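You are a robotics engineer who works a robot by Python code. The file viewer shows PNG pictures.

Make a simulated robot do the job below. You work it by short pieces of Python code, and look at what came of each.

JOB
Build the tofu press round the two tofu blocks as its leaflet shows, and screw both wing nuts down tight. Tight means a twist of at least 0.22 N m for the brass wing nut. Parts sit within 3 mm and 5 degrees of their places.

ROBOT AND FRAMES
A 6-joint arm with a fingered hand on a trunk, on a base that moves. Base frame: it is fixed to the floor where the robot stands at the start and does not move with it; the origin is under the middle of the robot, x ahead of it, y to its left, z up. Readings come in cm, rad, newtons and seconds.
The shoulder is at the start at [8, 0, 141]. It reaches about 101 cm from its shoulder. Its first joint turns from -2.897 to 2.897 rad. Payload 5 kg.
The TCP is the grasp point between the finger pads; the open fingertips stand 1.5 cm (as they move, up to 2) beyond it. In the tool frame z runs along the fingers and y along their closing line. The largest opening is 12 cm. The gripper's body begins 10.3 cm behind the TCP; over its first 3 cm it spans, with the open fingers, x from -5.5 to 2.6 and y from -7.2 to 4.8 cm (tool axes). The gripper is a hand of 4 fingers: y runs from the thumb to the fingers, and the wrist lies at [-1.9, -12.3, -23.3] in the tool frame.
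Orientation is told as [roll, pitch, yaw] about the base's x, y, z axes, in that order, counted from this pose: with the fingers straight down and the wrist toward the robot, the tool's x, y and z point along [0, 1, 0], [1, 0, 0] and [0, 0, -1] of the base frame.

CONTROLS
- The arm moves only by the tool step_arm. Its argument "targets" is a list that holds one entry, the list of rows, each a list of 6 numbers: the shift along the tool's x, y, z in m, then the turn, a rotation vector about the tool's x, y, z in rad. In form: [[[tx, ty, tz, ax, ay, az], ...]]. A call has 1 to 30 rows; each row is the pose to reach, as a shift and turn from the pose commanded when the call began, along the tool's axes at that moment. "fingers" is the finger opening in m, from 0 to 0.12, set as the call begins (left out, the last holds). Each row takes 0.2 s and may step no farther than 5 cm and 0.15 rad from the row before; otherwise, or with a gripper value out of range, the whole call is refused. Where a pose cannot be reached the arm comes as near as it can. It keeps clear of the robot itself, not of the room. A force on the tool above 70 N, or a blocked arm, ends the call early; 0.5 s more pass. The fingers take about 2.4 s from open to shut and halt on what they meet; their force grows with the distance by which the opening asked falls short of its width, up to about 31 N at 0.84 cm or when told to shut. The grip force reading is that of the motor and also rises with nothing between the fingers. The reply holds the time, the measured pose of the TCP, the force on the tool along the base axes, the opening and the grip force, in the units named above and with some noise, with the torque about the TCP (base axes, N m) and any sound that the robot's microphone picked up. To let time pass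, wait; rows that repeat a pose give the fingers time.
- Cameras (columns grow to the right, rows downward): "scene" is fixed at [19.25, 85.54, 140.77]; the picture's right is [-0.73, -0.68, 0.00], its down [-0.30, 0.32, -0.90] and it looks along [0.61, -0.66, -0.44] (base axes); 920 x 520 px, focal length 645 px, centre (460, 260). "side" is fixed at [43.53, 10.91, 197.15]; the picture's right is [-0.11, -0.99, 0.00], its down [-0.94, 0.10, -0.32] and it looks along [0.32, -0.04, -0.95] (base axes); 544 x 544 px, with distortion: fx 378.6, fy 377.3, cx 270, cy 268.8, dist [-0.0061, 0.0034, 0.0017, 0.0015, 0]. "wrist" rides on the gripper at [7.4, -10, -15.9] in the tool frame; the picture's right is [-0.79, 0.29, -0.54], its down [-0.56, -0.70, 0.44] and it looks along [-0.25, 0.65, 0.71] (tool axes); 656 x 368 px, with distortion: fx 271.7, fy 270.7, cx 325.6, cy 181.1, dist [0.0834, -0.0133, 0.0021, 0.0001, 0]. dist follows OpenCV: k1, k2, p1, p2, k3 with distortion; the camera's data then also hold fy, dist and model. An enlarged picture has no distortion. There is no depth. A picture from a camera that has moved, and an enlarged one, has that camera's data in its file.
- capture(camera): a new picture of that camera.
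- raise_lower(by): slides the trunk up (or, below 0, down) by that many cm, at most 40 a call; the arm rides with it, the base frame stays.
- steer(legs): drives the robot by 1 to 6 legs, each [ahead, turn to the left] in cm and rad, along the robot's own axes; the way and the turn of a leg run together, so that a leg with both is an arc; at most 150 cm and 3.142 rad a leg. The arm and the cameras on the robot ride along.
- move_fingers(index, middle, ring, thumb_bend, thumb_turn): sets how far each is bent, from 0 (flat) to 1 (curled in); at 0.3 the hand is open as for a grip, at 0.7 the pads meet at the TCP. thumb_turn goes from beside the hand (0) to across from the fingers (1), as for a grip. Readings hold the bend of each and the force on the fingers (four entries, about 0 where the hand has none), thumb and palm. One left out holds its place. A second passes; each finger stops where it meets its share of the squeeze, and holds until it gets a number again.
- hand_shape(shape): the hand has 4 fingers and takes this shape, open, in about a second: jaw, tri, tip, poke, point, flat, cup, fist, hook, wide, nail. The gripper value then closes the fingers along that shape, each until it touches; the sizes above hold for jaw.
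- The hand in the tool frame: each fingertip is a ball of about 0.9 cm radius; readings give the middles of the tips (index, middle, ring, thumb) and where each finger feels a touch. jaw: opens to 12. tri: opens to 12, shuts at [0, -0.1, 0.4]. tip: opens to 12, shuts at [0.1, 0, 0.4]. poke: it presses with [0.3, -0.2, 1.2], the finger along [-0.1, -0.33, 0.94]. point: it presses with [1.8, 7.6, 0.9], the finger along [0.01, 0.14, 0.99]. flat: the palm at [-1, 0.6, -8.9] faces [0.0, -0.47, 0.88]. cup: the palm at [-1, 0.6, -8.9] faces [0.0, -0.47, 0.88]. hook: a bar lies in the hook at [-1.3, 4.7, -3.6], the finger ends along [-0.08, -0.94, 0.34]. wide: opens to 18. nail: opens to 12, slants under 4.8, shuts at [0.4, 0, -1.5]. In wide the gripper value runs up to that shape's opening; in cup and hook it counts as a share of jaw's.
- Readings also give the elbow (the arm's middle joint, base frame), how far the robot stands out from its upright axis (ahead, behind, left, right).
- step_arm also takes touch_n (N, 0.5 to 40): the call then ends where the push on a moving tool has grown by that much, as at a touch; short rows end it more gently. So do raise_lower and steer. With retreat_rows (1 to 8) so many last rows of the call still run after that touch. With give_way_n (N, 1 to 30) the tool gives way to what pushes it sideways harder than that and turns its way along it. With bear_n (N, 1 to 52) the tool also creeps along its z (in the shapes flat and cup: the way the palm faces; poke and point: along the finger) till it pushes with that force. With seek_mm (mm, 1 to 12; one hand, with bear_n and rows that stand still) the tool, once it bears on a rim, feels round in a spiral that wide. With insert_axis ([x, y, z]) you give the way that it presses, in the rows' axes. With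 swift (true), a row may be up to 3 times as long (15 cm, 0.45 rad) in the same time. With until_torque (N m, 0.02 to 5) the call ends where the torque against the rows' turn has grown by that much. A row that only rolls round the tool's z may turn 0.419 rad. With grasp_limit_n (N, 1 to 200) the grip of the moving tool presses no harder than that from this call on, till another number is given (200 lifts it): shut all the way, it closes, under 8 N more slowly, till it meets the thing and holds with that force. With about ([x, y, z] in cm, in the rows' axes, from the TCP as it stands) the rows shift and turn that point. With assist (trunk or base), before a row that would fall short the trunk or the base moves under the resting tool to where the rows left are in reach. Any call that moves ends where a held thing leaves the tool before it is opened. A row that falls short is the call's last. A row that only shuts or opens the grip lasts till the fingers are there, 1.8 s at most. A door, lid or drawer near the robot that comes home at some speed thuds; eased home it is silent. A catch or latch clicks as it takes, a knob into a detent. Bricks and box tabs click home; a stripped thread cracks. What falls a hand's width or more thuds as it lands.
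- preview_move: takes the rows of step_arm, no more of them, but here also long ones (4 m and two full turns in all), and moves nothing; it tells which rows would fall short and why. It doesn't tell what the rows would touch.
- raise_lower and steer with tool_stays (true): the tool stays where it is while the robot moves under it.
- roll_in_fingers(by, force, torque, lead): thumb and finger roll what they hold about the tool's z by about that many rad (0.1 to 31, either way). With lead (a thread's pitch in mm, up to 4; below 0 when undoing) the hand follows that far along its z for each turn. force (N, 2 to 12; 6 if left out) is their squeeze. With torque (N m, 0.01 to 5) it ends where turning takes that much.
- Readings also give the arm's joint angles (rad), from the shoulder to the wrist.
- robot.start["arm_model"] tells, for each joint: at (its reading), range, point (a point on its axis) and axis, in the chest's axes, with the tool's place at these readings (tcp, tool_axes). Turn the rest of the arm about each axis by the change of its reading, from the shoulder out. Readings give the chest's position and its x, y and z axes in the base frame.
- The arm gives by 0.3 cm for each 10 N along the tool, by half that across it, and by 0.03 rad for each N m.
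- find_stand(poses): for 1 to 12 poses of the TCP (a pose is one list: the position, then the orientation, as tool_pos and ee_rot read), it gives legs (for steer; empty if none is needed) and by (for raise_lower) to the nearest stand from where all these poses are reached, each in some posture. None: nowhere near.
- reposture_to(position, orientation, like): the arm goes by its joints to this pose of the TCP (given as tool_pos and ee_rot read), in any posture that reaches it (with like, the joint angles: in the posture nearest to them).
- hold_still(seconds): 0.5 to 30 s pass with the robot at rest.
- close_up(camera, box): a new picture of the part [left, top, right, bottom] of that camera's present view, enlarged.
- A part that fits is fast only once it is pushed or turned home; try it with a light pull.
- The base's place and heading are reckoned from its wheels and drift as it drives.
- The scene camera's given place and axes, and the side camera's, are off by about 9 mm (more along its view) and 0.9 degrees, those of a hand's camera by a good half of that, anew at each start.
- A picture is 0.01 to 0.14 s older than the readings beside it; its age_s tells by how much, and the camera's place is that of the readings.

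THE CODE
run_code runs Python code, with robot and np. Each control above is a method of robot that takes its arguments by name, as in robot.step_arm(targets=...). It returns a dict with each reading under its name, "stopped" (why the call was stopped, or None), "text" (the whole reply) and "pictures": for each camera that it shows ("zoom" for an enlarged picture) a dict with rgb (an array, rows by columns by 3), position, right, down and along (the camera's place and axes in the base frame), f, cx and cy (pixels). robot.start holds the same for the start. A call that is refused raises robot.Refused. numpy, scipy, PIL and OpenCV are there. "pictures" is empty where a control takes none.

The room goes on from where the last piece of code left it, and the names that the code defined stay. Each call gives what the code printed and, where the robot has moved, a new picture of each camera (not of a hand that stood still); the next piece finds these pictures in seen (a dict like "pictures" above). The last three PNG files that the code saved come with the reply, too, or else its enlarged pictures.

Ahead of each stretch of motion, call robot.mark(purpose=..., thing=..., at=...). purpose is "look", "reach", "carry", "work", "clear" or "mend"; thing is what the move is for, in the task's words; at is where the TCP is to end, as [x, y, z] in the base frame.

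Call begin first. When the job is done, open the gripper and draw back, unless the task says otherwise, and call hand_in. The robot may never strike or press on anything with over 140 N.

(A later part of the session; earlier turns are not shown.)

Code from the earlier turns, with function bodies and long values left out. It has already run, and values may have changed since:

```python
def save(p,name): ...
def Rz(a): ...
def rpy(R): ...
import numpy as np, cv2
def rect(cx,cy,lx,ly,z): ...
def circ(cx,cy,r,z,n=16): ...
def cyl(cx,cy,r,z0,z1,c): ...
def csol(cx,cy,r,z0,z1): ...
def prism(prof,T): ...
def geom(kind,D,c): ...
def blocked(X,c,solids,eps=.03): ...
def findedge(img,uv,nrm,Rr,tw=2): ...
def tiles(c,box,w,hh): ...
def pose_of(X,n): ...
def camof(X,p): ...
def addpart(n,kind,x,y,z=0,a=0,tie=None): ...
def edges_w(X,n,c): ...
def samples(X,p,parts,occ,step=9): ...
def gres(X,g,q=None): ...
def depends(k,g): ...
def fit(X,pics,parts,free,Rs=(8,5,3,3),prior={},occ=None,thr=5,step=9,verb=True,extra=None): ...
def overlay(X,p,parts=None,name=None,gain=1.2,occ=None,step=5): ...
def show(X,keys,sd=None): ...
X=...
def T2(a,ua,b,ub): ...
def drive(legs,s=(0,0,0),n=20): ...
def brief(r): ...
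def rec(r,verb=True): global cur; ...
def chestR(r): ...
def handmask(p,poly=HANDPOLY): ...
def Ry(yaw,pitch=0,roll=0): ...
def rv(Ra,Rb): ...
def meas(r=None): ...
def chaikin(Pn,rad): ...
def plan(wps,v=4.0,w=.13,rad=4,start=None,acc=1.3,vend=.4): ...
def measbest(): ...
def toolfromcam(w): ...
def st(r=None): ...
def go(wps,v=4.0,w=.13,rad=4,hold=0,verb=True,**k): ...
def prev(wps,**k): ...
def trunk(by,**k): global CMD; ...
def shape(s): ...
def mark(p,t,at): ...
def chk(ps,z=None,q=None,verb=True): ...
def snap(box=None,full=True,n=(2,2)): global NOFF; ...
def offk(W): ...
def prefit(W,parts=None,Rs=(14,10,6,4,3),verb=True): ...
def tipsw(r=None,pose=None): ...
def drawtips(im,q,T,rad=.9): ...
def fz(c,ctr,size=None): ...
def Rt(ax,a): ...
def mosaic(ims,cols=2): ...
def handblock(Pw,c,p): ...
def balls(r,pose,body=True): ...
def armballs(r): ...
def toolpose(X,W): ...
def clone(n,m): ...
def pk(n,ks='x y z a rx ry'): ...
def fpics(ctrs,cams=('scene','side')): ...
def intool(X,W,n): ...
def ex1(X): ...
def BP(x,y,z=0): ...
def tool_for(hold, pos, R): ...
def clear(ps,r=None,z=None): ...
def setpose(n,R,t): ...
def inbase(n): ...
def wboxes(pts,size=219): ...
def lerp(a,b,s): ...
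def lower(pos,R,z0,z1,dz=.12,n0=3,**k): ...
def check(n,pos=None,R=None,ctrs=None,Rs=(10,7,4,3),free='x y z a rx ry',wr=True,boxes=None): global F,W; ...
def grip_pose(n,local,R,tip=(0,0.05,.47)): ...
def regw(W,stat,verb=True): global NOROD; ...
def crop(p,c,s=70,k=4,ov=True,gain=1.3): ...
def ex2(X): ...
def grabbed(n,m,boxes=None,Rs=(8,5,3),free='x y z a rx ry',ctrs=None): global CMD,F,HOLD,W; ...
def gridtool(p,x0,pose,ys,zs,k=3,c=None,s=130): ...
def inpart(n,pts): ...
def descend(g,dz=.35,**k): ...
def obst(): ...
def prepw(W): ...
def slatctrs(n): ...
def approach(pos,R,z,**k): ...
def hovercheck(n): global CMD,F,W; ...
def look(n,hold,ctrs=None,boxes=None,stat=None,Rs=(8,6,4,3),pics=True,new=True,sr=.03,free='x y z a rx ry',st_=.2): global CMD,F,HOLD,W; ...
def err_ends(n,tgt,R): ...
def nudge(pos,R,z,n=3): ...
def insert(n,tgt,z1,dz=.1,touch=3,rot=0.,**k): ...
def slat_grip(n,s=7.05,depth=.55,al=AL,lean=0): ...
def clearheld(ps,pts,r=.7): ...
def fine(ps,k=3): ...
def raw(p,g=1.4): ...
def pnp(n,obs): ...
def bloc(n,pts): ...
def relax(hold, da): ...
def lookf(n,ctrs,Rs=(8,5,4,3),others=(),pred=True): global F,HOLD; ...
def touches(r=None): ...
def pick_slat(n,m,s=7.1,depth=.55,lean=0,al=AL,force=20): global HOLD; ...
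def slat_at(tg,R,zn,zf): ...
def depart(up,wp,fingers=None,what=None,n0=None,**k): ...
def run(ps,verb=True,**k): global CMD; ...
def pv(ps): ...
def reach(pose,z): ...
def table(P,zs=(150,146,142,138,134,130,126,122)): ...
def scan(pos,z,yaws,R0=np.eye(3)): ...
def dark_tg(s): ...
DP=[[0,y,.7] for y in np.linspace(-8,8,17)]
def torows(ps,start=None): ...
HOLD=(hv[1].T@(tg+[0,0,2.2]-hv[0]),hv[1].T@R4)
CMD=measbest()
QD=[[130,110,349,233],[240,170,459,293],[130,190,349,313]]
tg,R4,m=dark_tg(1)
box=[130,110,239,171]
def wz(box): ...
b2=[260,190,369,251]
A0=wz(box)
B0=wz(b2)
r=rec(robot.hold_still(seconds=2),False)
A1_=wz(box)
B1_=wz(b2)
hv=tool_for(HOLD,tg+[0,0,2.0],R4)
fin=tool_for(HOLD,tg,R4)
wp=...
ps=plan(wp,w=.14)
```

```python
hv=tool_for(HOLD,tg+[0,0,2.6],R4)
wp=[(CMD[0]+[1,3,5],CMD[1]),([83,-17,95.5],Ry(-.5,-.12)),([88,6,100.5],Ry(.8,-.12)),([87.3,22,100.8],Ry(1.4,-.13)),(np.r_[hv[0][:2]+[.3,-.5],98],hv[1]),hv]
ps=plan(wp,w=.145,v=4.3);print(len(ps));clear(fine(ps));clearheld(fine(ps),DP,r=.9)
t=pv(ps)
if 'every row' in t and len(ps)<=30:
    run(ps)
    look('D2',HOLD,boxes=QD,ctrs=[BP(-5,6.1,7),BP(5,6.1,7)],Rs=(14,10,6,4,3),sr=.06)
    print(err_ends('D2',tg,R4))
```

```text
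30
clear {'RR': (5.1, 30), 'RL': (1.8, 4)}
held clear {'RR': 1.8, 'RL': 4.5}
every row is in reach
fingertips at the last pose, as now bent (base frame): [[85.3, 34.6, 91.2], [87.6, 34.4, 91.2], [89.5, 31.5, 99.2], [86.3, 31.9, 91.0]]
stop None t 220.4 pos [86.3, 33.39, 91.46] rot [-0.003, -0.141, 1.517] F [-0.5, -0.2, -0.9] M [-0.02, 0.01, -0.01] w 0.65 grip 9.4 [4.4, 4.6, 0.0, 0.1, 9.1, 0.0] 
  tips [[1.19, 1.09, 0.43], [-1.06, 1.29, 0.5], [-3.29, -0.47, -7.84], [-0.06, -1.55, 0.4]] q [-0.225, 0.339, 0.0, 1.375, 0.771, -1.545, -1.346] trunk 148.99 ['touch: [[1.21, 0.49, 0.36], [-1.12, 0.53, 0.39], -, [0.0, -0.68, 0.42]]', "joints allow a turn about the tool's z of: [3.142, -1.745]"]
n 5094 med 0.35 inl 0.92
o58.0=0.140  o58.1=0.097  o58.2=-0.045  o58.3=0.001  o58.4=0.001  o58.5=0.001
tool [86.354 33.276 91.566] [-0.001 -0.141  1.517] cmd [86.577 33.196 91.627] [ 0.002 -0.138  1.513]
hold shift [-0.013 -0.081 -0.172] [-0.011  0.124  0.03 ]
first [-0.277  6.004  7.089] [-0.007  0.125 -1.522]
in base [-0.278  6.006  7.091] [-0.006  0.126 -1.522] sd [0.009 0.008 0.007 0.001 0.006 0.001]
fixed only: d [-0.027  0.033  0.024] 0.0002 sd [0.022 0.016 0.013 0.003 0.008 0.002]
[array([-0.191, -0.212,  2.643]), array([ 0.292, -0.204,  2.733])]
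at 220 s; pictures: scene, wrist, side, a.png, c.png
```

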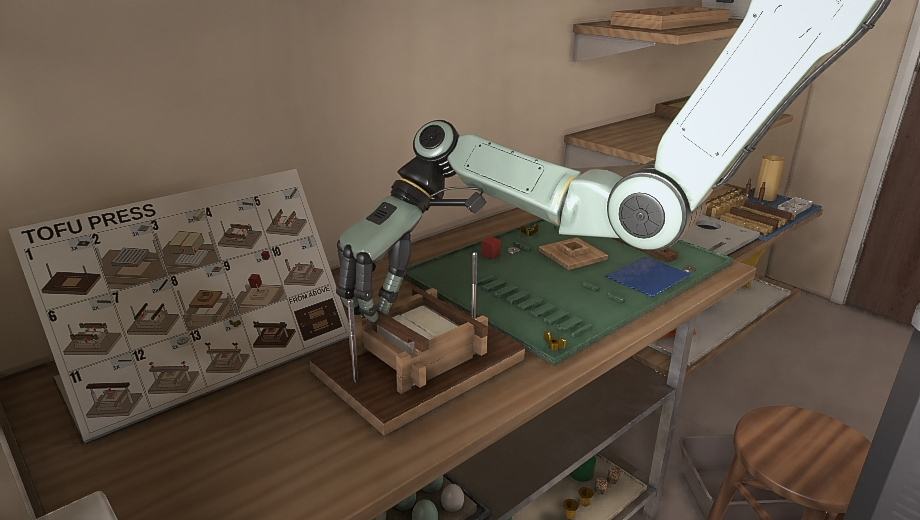

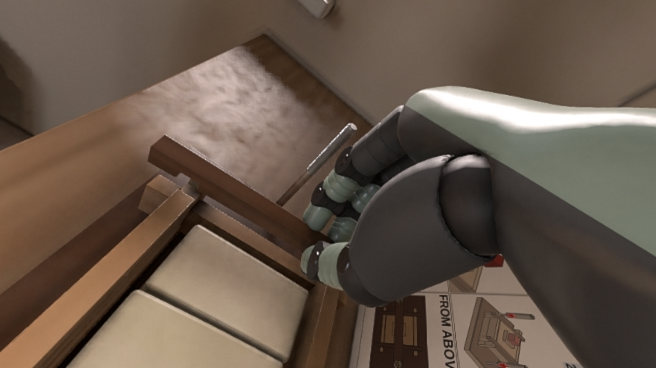

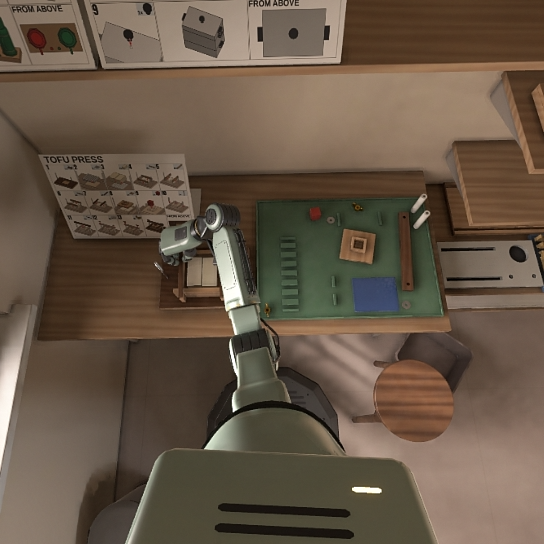

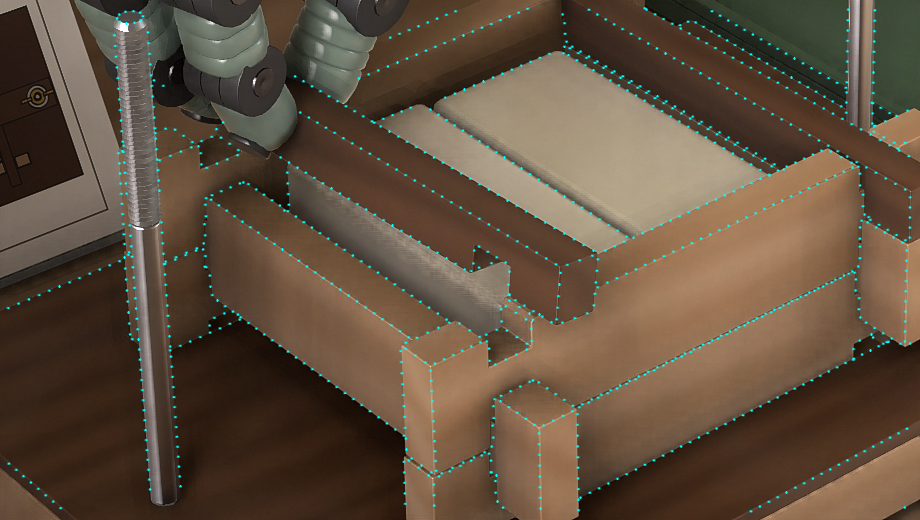

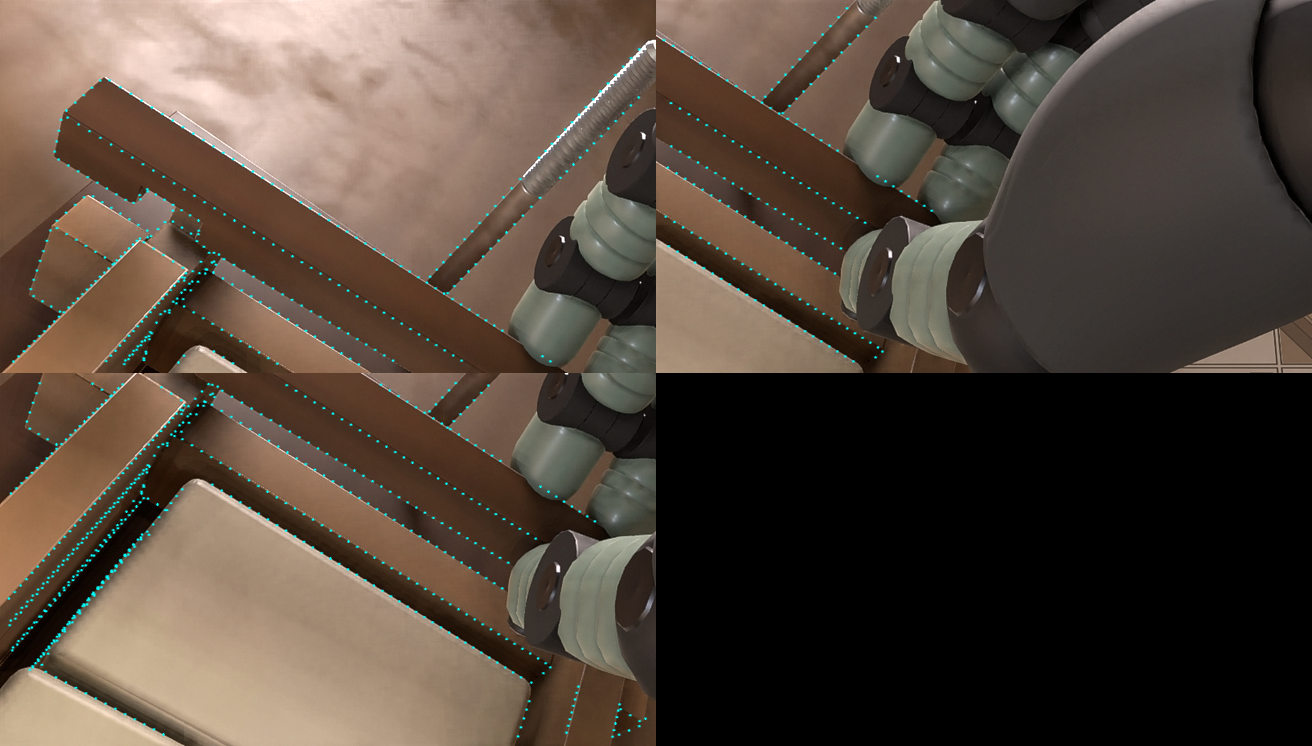

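```python
a=tool_for(HOLD,tg+[0,0,1.15],R4@Rt(1,.02));print(a[0],rpy(a[1]))
ps=plan([(a[0]+[0,0,.7],a[1]),a],v=.6,w=.04,rad=.2,acc=.3,vend=.15);clear(ps);clear([tool_for(HOLD,tg+[0,0,.3],R4@Rt(1,.02))]);run(ps,verb=False)
look('D2',HOLD,boxes=QD,ctrs=[BP(-5,6.1,6),BP(5,6.1,6)],Rs=(10,6,4,3),sr=.05)
print(err_ends('D2',tg,R4))
```

```text
[86.557 33.369 90.055] [-0.008 -0.035  1.484]
clear {'RL': (1.1, 7)}
clear {'RL': (1.1, 8)}
n 4780 med 0.37 inl 0.91
o59.0=-0.042  o59.1=0.041  o59.2=-0.017  o59.3=0.000  o59.4=0.001  o59.5=0.003
tool [86.627 33.316 89.98 ] [-0.011 -0.034  1.49 ] cmd [86.557 33.369 90.055] [-0.008 -0.035  1.484]
hold shift [-0.011 -0.029 -0.003] [ 0.004 -0.035  0.   ]
first [0.023 5.964 5.469] [ 0.006 -0.015 -1.549]
in base [0.021 5.964 5.469] [ 0.007 -0.015 -1.549] sd [0.01  0.007 0.008 0.001 0.005 0.002]
fixed only: d [-0.027  0.024  0.005] -0.0014 sd [0.024 0.017 0.015 0.003 0.01  0.003]
[array([0.049, 0.09 , 1.114]), array([0.143, 0.091, 1.02 ])]
at 222 s; pictures: scene, wrist, side, a.png, c.png
```

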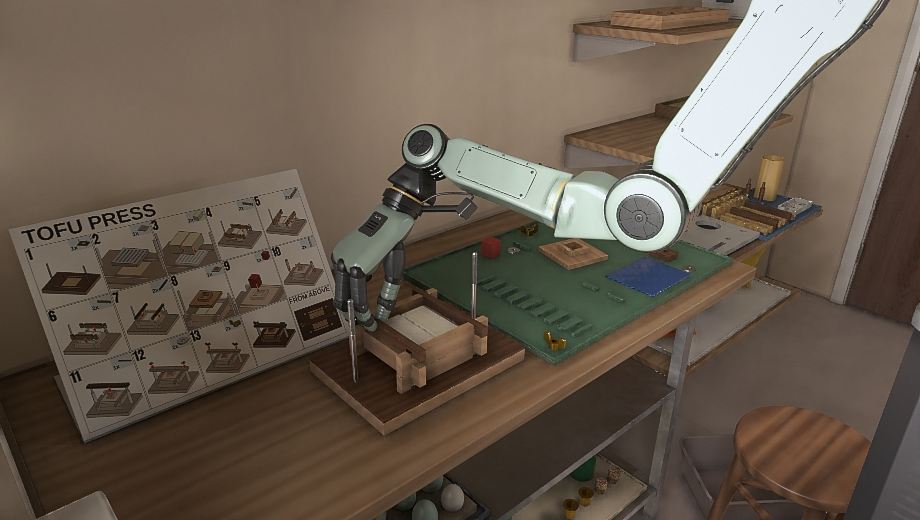

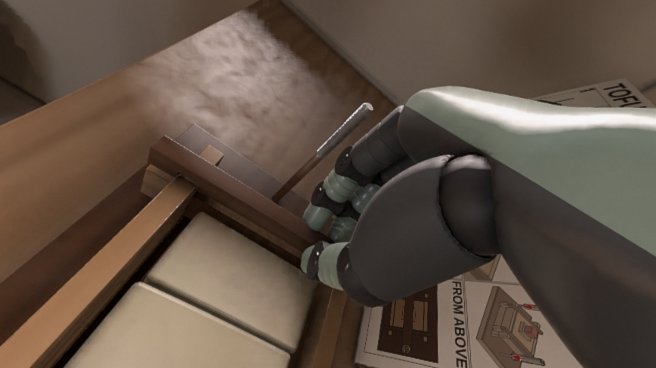

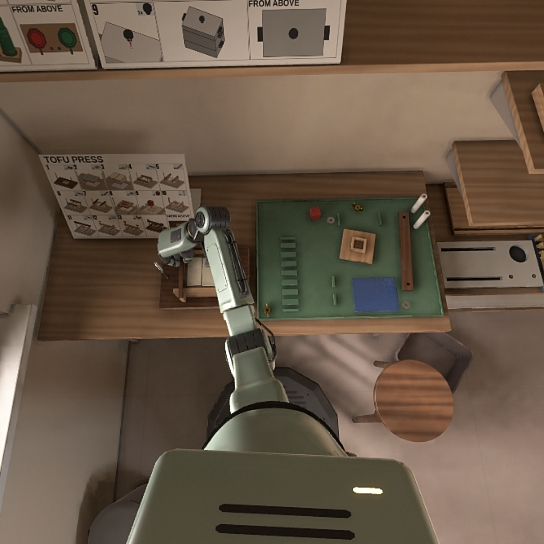

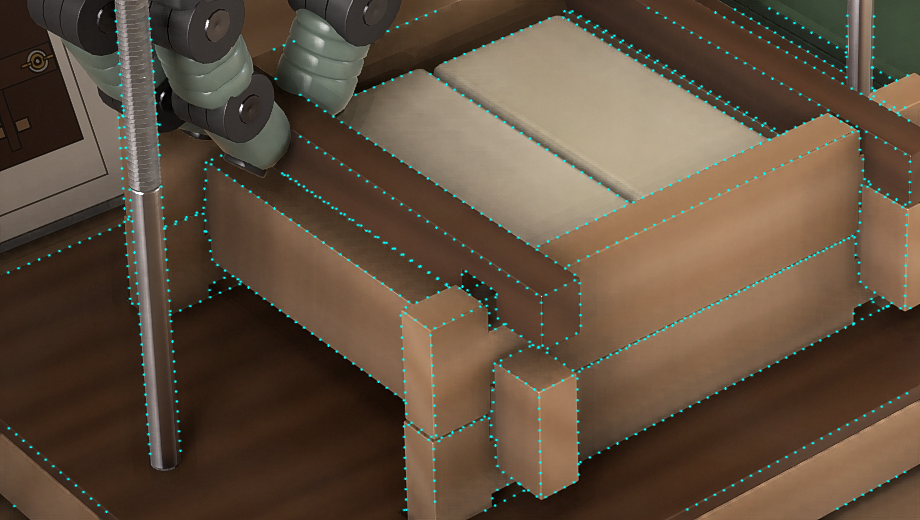

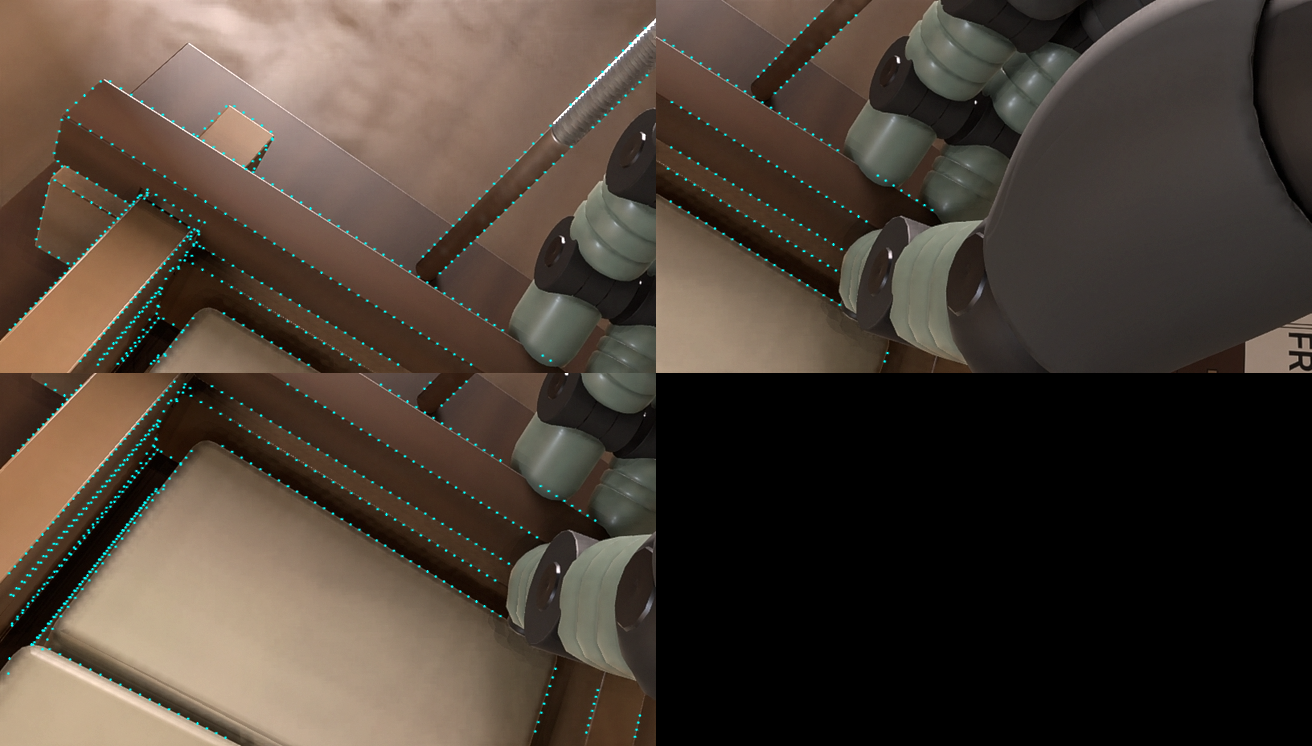

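```python
Rr=R4@Rt(1,-.01)
ps=[lerp(CMD,tool_for(HOLD,tg+[0,0,1.0],Rr),.6),tool_for(HOLD,tg+[0,0,.98],Rr)]+[tool_for(HOLD,tg+[0,0,z],Rr) for z in(.9,.78,.66,.55,.46,.4)]
r=run(ps,touch_n=2.5)
look('D2',HOLD,boxes=QD,ctrs=[BP(-5,6.1,5.5),BP(5,6.1,5.5)],Rs=(10,6,4,3),sr=.05)
print(err_ends('D2',tg,R4))
```

```text
stop None t 223.7 pos [86.47, 33.51, 89.29] rot [-0.006, -0.038, 1.481] F [0.6, -0.2, 1.0] M [-0.01, 0.06, 0.04] w 0.69 grip 9.0 [4.4, 4.6, 0.0, 0.1, 9.5, 0.0] 
  tips [[1.04, 1.26, 0.38], [-1.06, 1.29, 0.5], [-3.29, -0.47, -7.84], [0.04, -1.39, 0.41]] q [-0.271, 0.342, 0.0, 1.347, 0.658, -1.497, -1.297] trunk 149.0 ['touch: [[1.09, 0.48, 0.42], [-1.1, 0.44, 0.46], -, [0.06, -0.74, 0.45]]', "joints allow a turn about the tool's z of: [4.014, -1.396]"]
n 4636 med 0.41 inl 0.88
o60.0=-0.002  o60.1=0.065  o60.2=0.016  o60.3=0.001  o60.4=0.003  o60.5=0.002
tool [86.567 33.38  89.276] [-0.001 -0.041  1.482] cmd [86.553 33.389 89.292] [-0.005 -0.039  1.483]
hold shift [ 0.053  0.038 -0.106] [-0.026 -0.018 -0.013]
first [-0.107  6.088  4.9  ] [-0.031 -0.027 -1.571]
in base [-0.114  6.091  4.904] [-0.029 -0.026 -1.569] sd [0.01  0.008 0.007 0.001 0.005 0.002]
fixed only: d [-0.009  0.017 -0.004] -0.0014 sd [0.026 0.014 0.014 0.003 0.009 0.003]
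[array([ 0.072, -0.046,  0.295]), array([-0.137, -0.039,  0.707])]
at 224 s; pictures: scene, wrist, side, a.png, c.png
```

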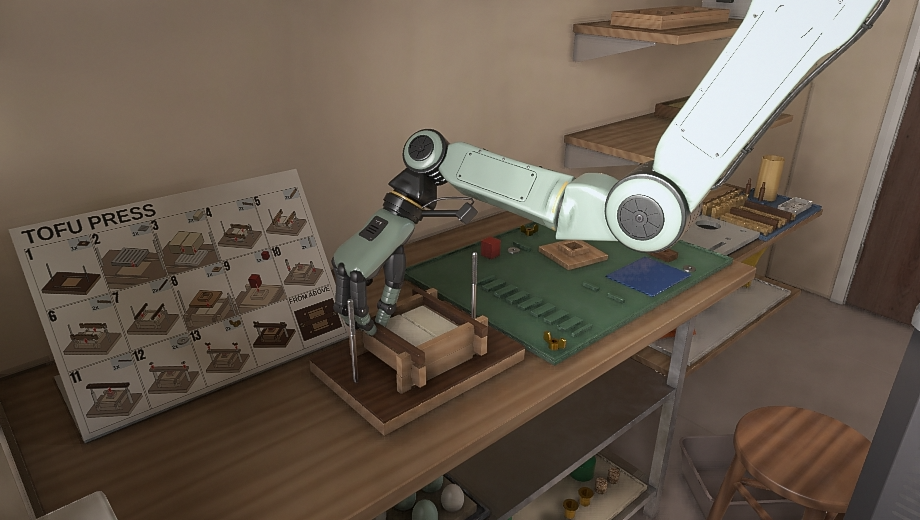

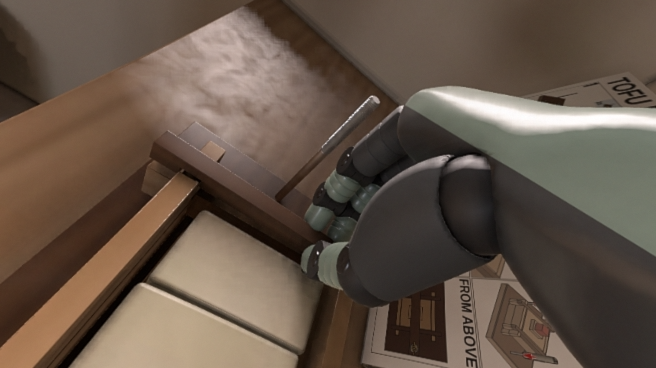

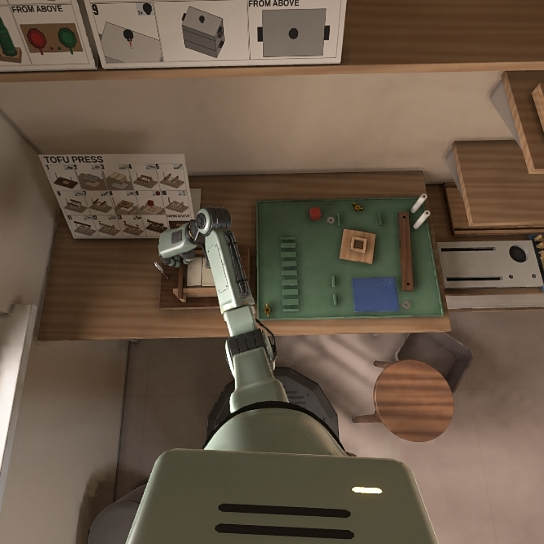

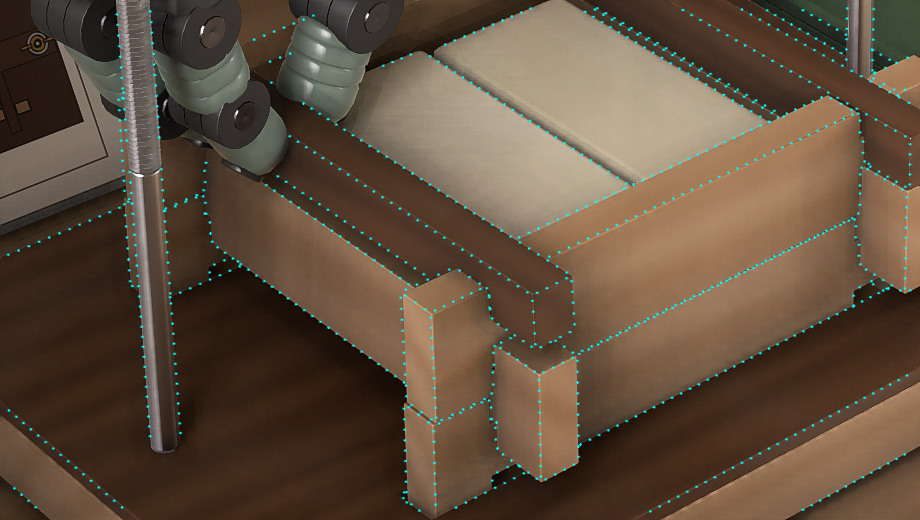

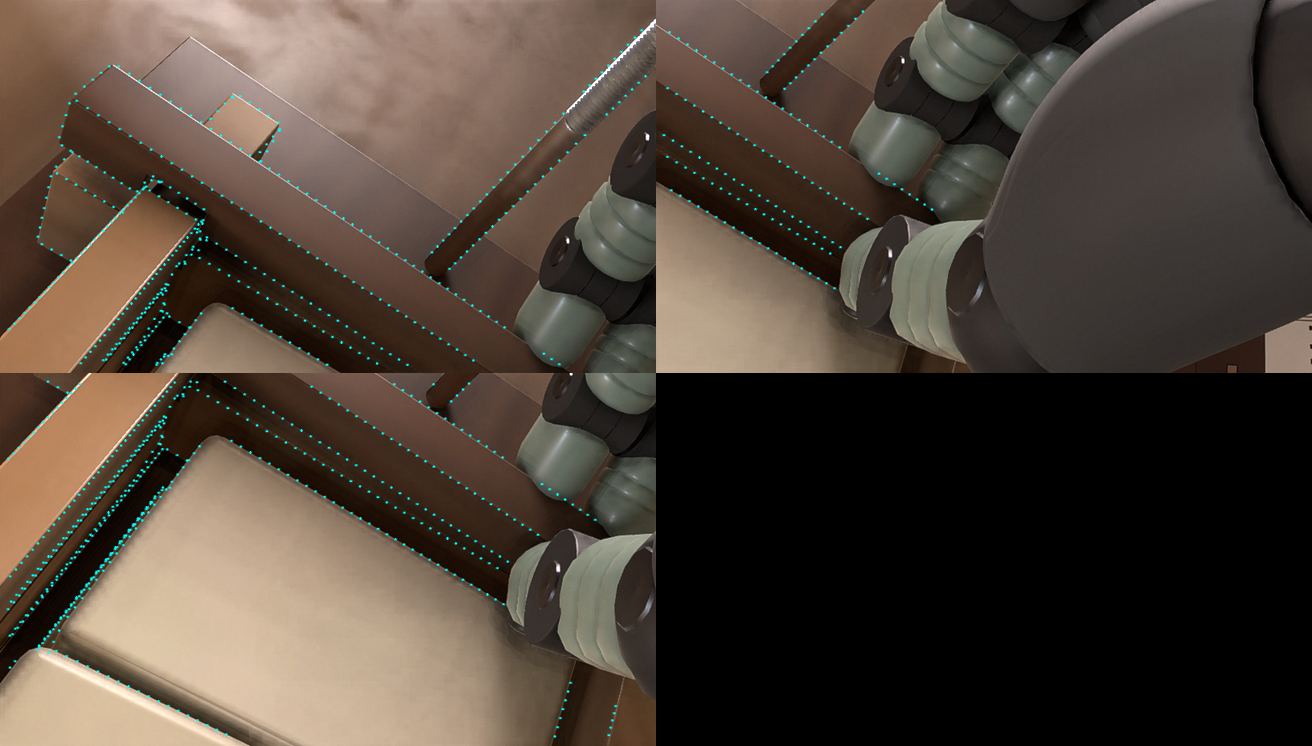

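```python
pv_=BP(6.1,6.15,5)
ps=[(pv_+Rz(d)@(CMD[0]-pv_),Rz(d)@CMD[1]) for d in(.007,.014)]
run(ps)
lookf('D2',[BP(-5,6.1,5.5),BP(5,6.1,5.5)],Rs=(10,6,4,3))
print(err_ends('D2',tg,R4))
```

```text
stop None t 224.3 pos [86.44, 33.47, 89.27] rot [-0.006, -0.038, 1.488] F [0.2, -0.2, 1.5] M [-0.02, -0.01, -0.02] w 0.7 grip 8.9 [4.6, 5.0, 0.0, 0.0, 11.4, 0.0] 
  tips [[1.11, 1.21, 0.4], [-1.06, 1.29, 0.5], [-3.29, -0.47, -7.84], [0.04, -1.39, 0.41]] q [-0.269, 0.344, 0.0, 1.344, 0.66, -1.501, -1.306] trunk 149.0 ['touch: [[1.16, 0.61, 0.38], [-1.06, 0.46, 0.45], -, [0.04, -0.78, 0.63]]', "joints allow a turn about the tool's z of: [4.014, -1.396]"]
n 540 med 0.3 inl 0.97
D2 [-0.11   6.131  4.888] [-0.03   0.033 -1.571]
[array([ 0.031, -0.042,  0.273]), array([-0.176, -0.034,  0.699])]
at 224 s; pictures: scene, wrist, side, a.png, b.png
```

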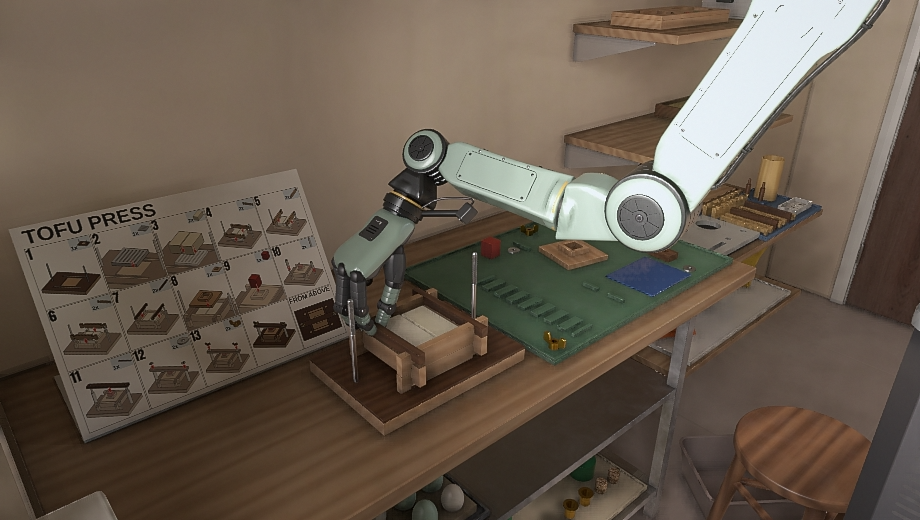

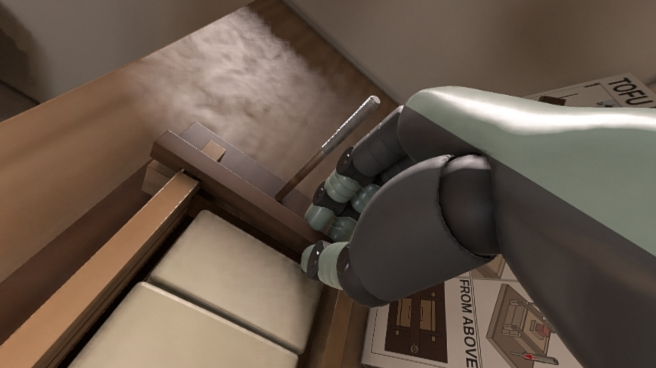

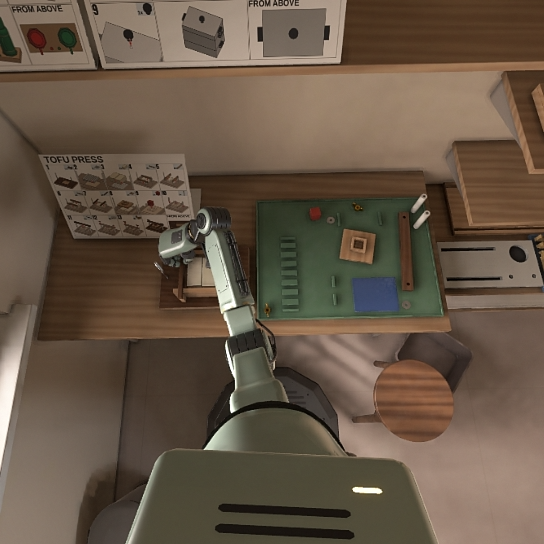

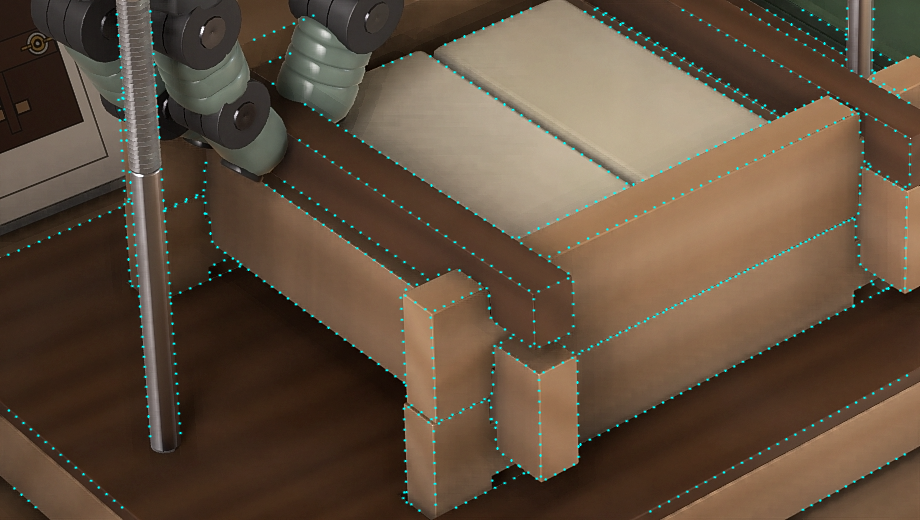

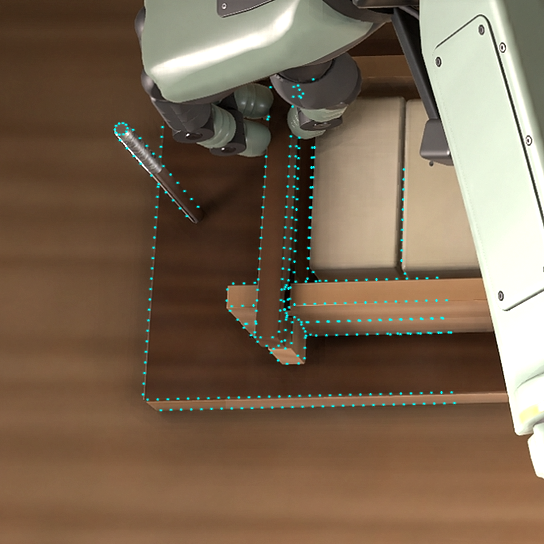

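```python
ps=[(pv_+Rz(d)@(CMD[0]-pv_)+[0,0,.05],Rz(d)@CMD[1]) for d in(.012,.024)]
run(ps)
lookf('D2',[BP(-5,6.1,5.5),BP(5,6.1,5.5)],Rs=(10,6,4,3))
print(err_ends('D2',tg,R4))
```

```text
stop None t 224.9 pos [86.47, 33.3, 89.26] rot [-0.006, -0.039, 1.514] F [0.5, 0.0, 0.4] M [-0.04, 0.02, 0.01] w 0.7 grip 8.9 [4.9, 4.2, 0.0, 0.0, 10.3, 0.1] 
  tips [[1.11, 1.21, 0.4], [-1.06, 1.29, 0.5], [-3.29, -0.47, -7.84], [0.04, -1.39, 0.41]] q [-0.269, 0.353, 0.0, 1.332, 0.663, -1.515, -1.33] trunk 148.99 ['touch: [[1.09, 0.63, 0.51], [-1.04, 0.54, 0.46], -, [0.12, -0.79, 0.45]]', "joints allow a turn about the tool's z of: [4.014, -1.396]"]
n 527 med 0.34 inl 0.96
D2 [-0.167  6.064  4.82 ] [-0.013  0.027 -1.565]
[array([ 0.056, -0.097,  0.326]), array([-0.069, -0.095,  0.508])]
at 225 s; pictures: scene, wrist, side, a.png, b.png
```

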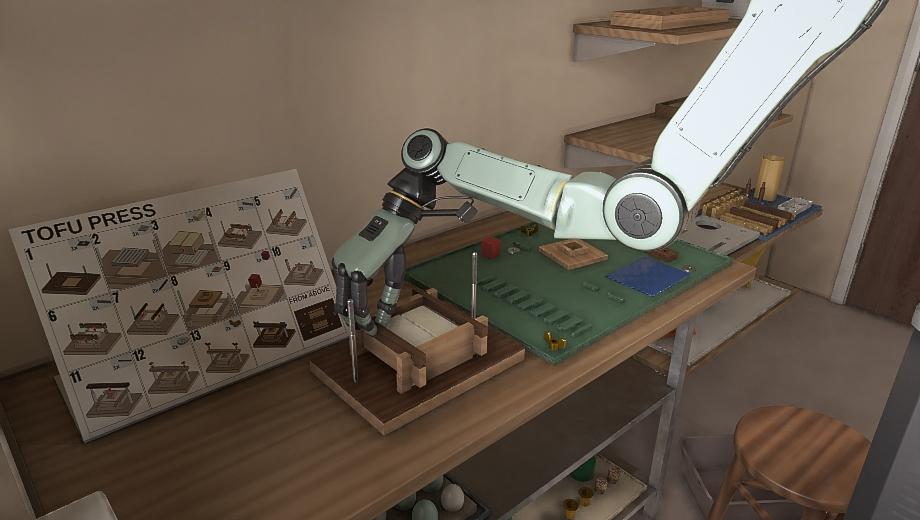

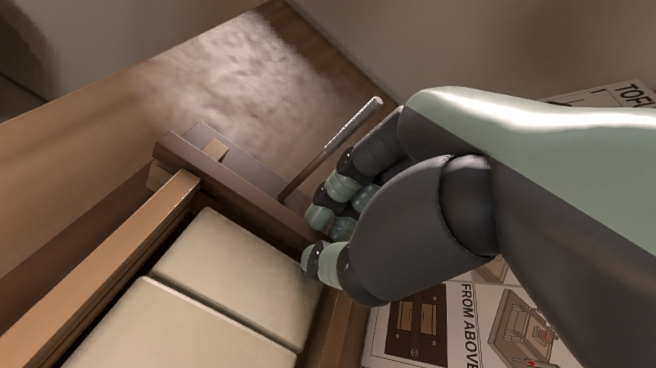

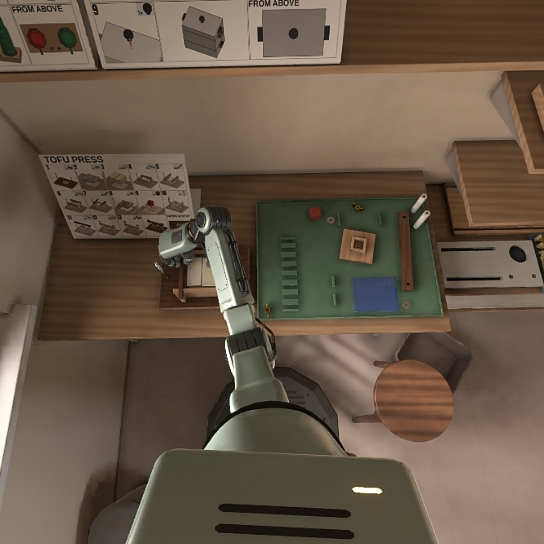

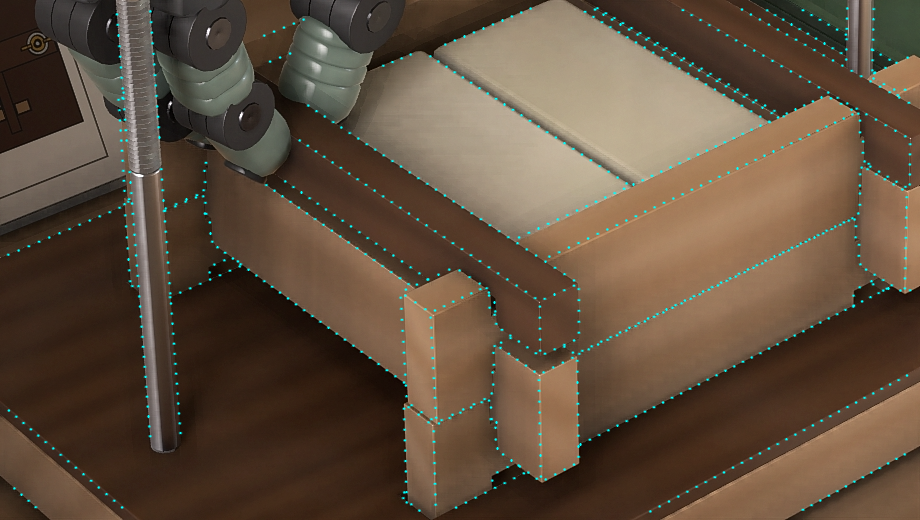

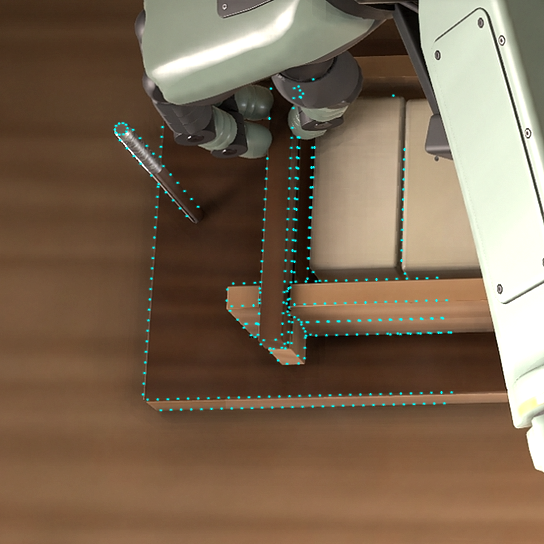

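```python
mark('clear','dark top slat',CMD[0]+[0,0,4])
run([(CMD[0]+[0,0,.1],CMD[1])],fingers=.016)
check('D2',tg,R4,ctrs=[BP(-5,6.1,5.5),BP(5,6.1,5.5)],wr=False,Rs=(8,5,3));print(err_ends('D2',tg,R4))
def zr(c,box,g=2.0):return np.clip(robot.close_up(camera=c,box=box)['pictures']['zoom']['rgb']*g,0,255).astype(np.uint8)
save(zr('scene',[160,245,330,341]),'b.png');save(zr('scene',[75,320,300,447]),'c.png')
```

```text
stop None t 225.5 pos [86.43, 33.31, 89.38] rot [-0.006, -0.039, 1.514] F [-0.2, -0.3, 0.7] M [-0.02, -0.03, -0.01] w 0.94 grip 0.1 [0.3, 0.4, 0.0, 0.0, 0.7, 0.0] 
  tips [[1.19, 1.4, 0.39], [-1.08, 1.33, 0.49], [-3.29, -0.47, -7.84], [-0.02, -1.54, 0.35]] q [-0.269, 0.353, 0.0, 1.333, 0.663, -1.517, -1.326] trunk 148.99 ['touch: [[1.11, 0.61, 0.4], [-0.93, 0.48, 0.4], -, [0.02, -0.74, 0.43]]', "joints allow a turn about the tool's z of: [4.014, -1.396]"]
n 358 med 0.5 inl 0.91
D2 in base [-0.17   6.123  4.383] [-0.005  0.019 -1.549] sd [0.029 0.017 0.018 0.003 0.013 0.004]
[array([-0.113, -0.098, -0.054]), array([-0.018, -0.098,  0.015])]
at 226 s; pictures: scene, wrist, side, a.png, b.png, c.png
```

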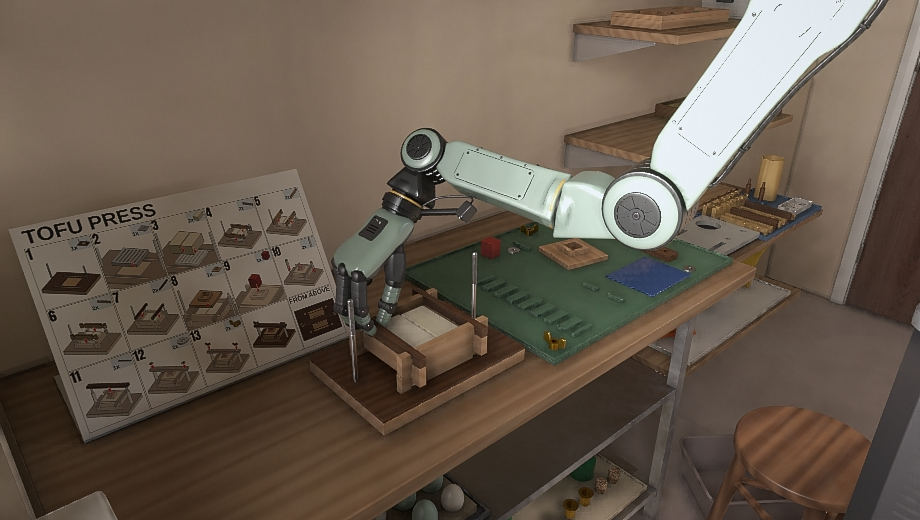

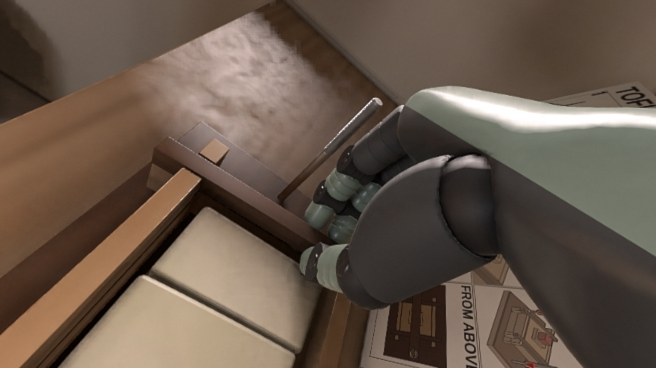

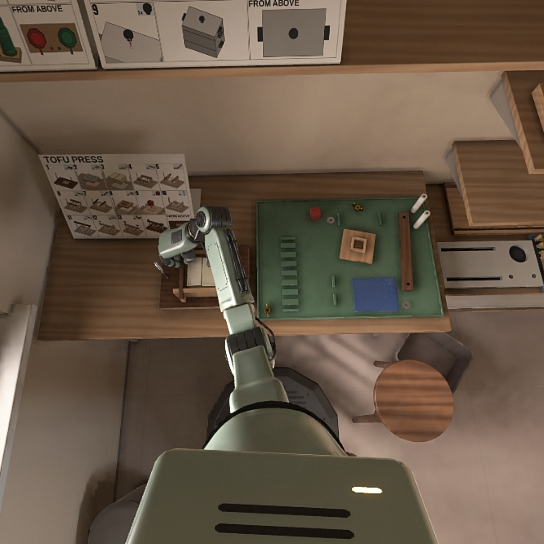

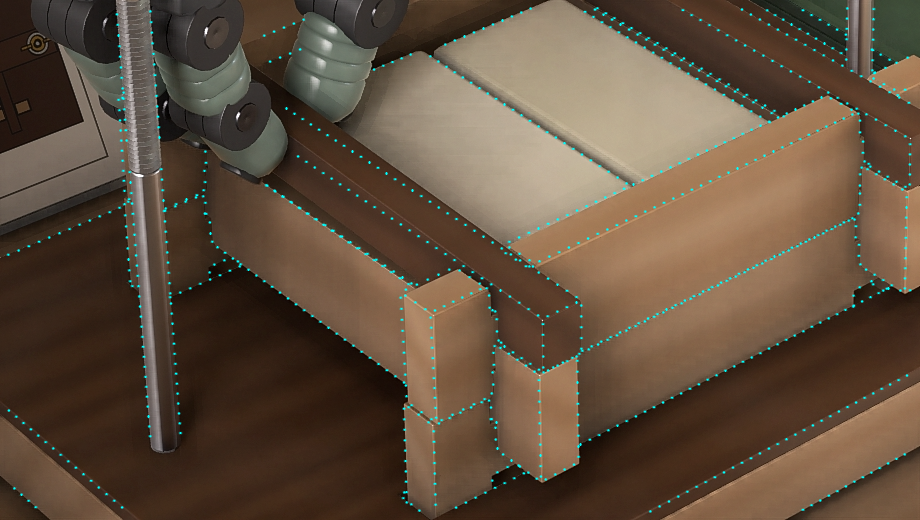

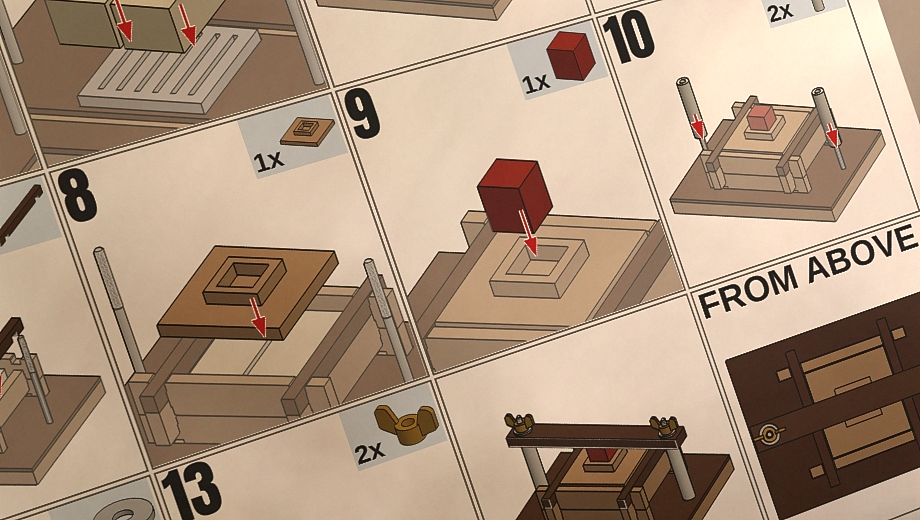

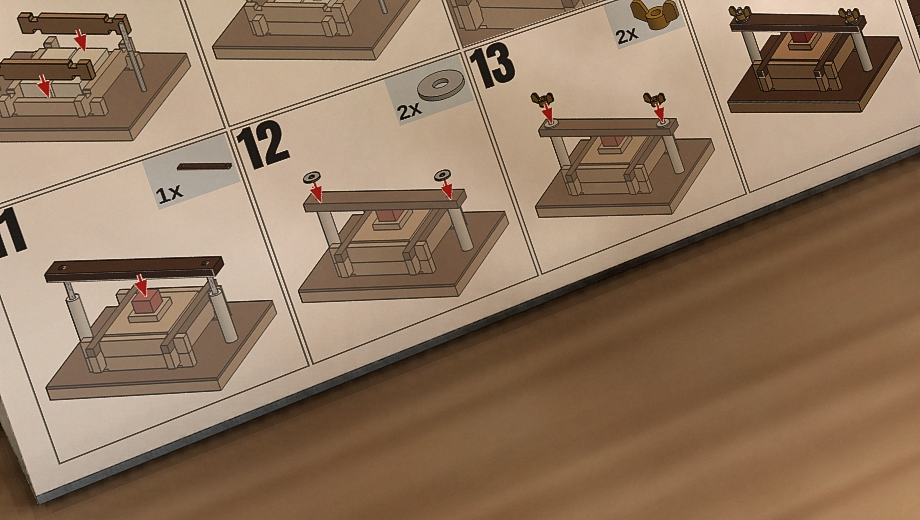

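```python
cur_=rec(robot.capture(camera='wrist'),False) if False else None
check('D2',tg,R4,ctrs=[BP(-5,6.1,5.5),BP(5,6.1,5.5)],wr=True,boxes=QD,Rs=(8,5,3));print(err_ends('D2',tg,R4))
F=fpics([pose_of(X,'lid')[1]]);fit(X,F,['lid'],pk('lid','x y a'),Rs=(4,3),step=6);show(X,pk('lid','x y a'))
g=grip_pose('lid',(0,0,X['ldH']),Ry(X['lid.a']),tip=(0,0,1.40));print(g[0],rpy(g[1]))
hov=(g[0]+[0,0,1.8],g[1])
up=plan([(CMD[0]+[0,0,2.5],CMD[1]),(CMD[0]+[.2,-2.5,6.5],CMD[1])],v=3,vend=.8,rad=1.5)
wp=[([87.5,22,100],Ry(1.1)),([88.5,6,99.5],Ry(.4)),(np.r_[hov[0][:2]+[0,4],92],hov[1]),(hov[0]+[0,0,3],hov[1]),hov]
ps=plan(wp,start=up[-1],w=.145);chk(up+ps);clear(fine(up+ps));pv(up+ps);print(len(ps))
```

```text
n 788 med 0.35 inl 0.92
D2 in base [-0.134  6.07   4.378] [-0.005 -0.054 -1.543] sd [0.018 0.008 0.01  0.001 0.005 0.002]
[array([-0.095, -0.064, -0.057]), array([ 0.071, -0.062,  0.009])]
n 417 med 0.33 inl 0.97
lid.x=87.773  lid.y=-23.212  lid.a=-0.312
[ 87.773 -23.212  83.461] [ 0.     0.    -0.312]
rows 25 maxerr 0.01 qmin [-0.27  0.18  1.26  0.22 -1.7  -1.31] qmax [ 0.6   0.37  1.87  0.68 -1.   -0.37] maxdq 0.1 elbow low [ 47.   7. 110.] elbow end [ 49.   1. 112.]
clear {'RL': (1.2, 7), 'RR': (4.5, 30)}
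every row is in reach
fingertips at the last pose, as now bent (base frame): [[89.0, -22.6, 85.2], [88.3, -24.7, 85.1], [85.8, -26.2, 93.4], [85.8, -22.8, 85.2]]
20
at 226 s; pictures: scene, wrist, side, a.png, b.png, c.png
```

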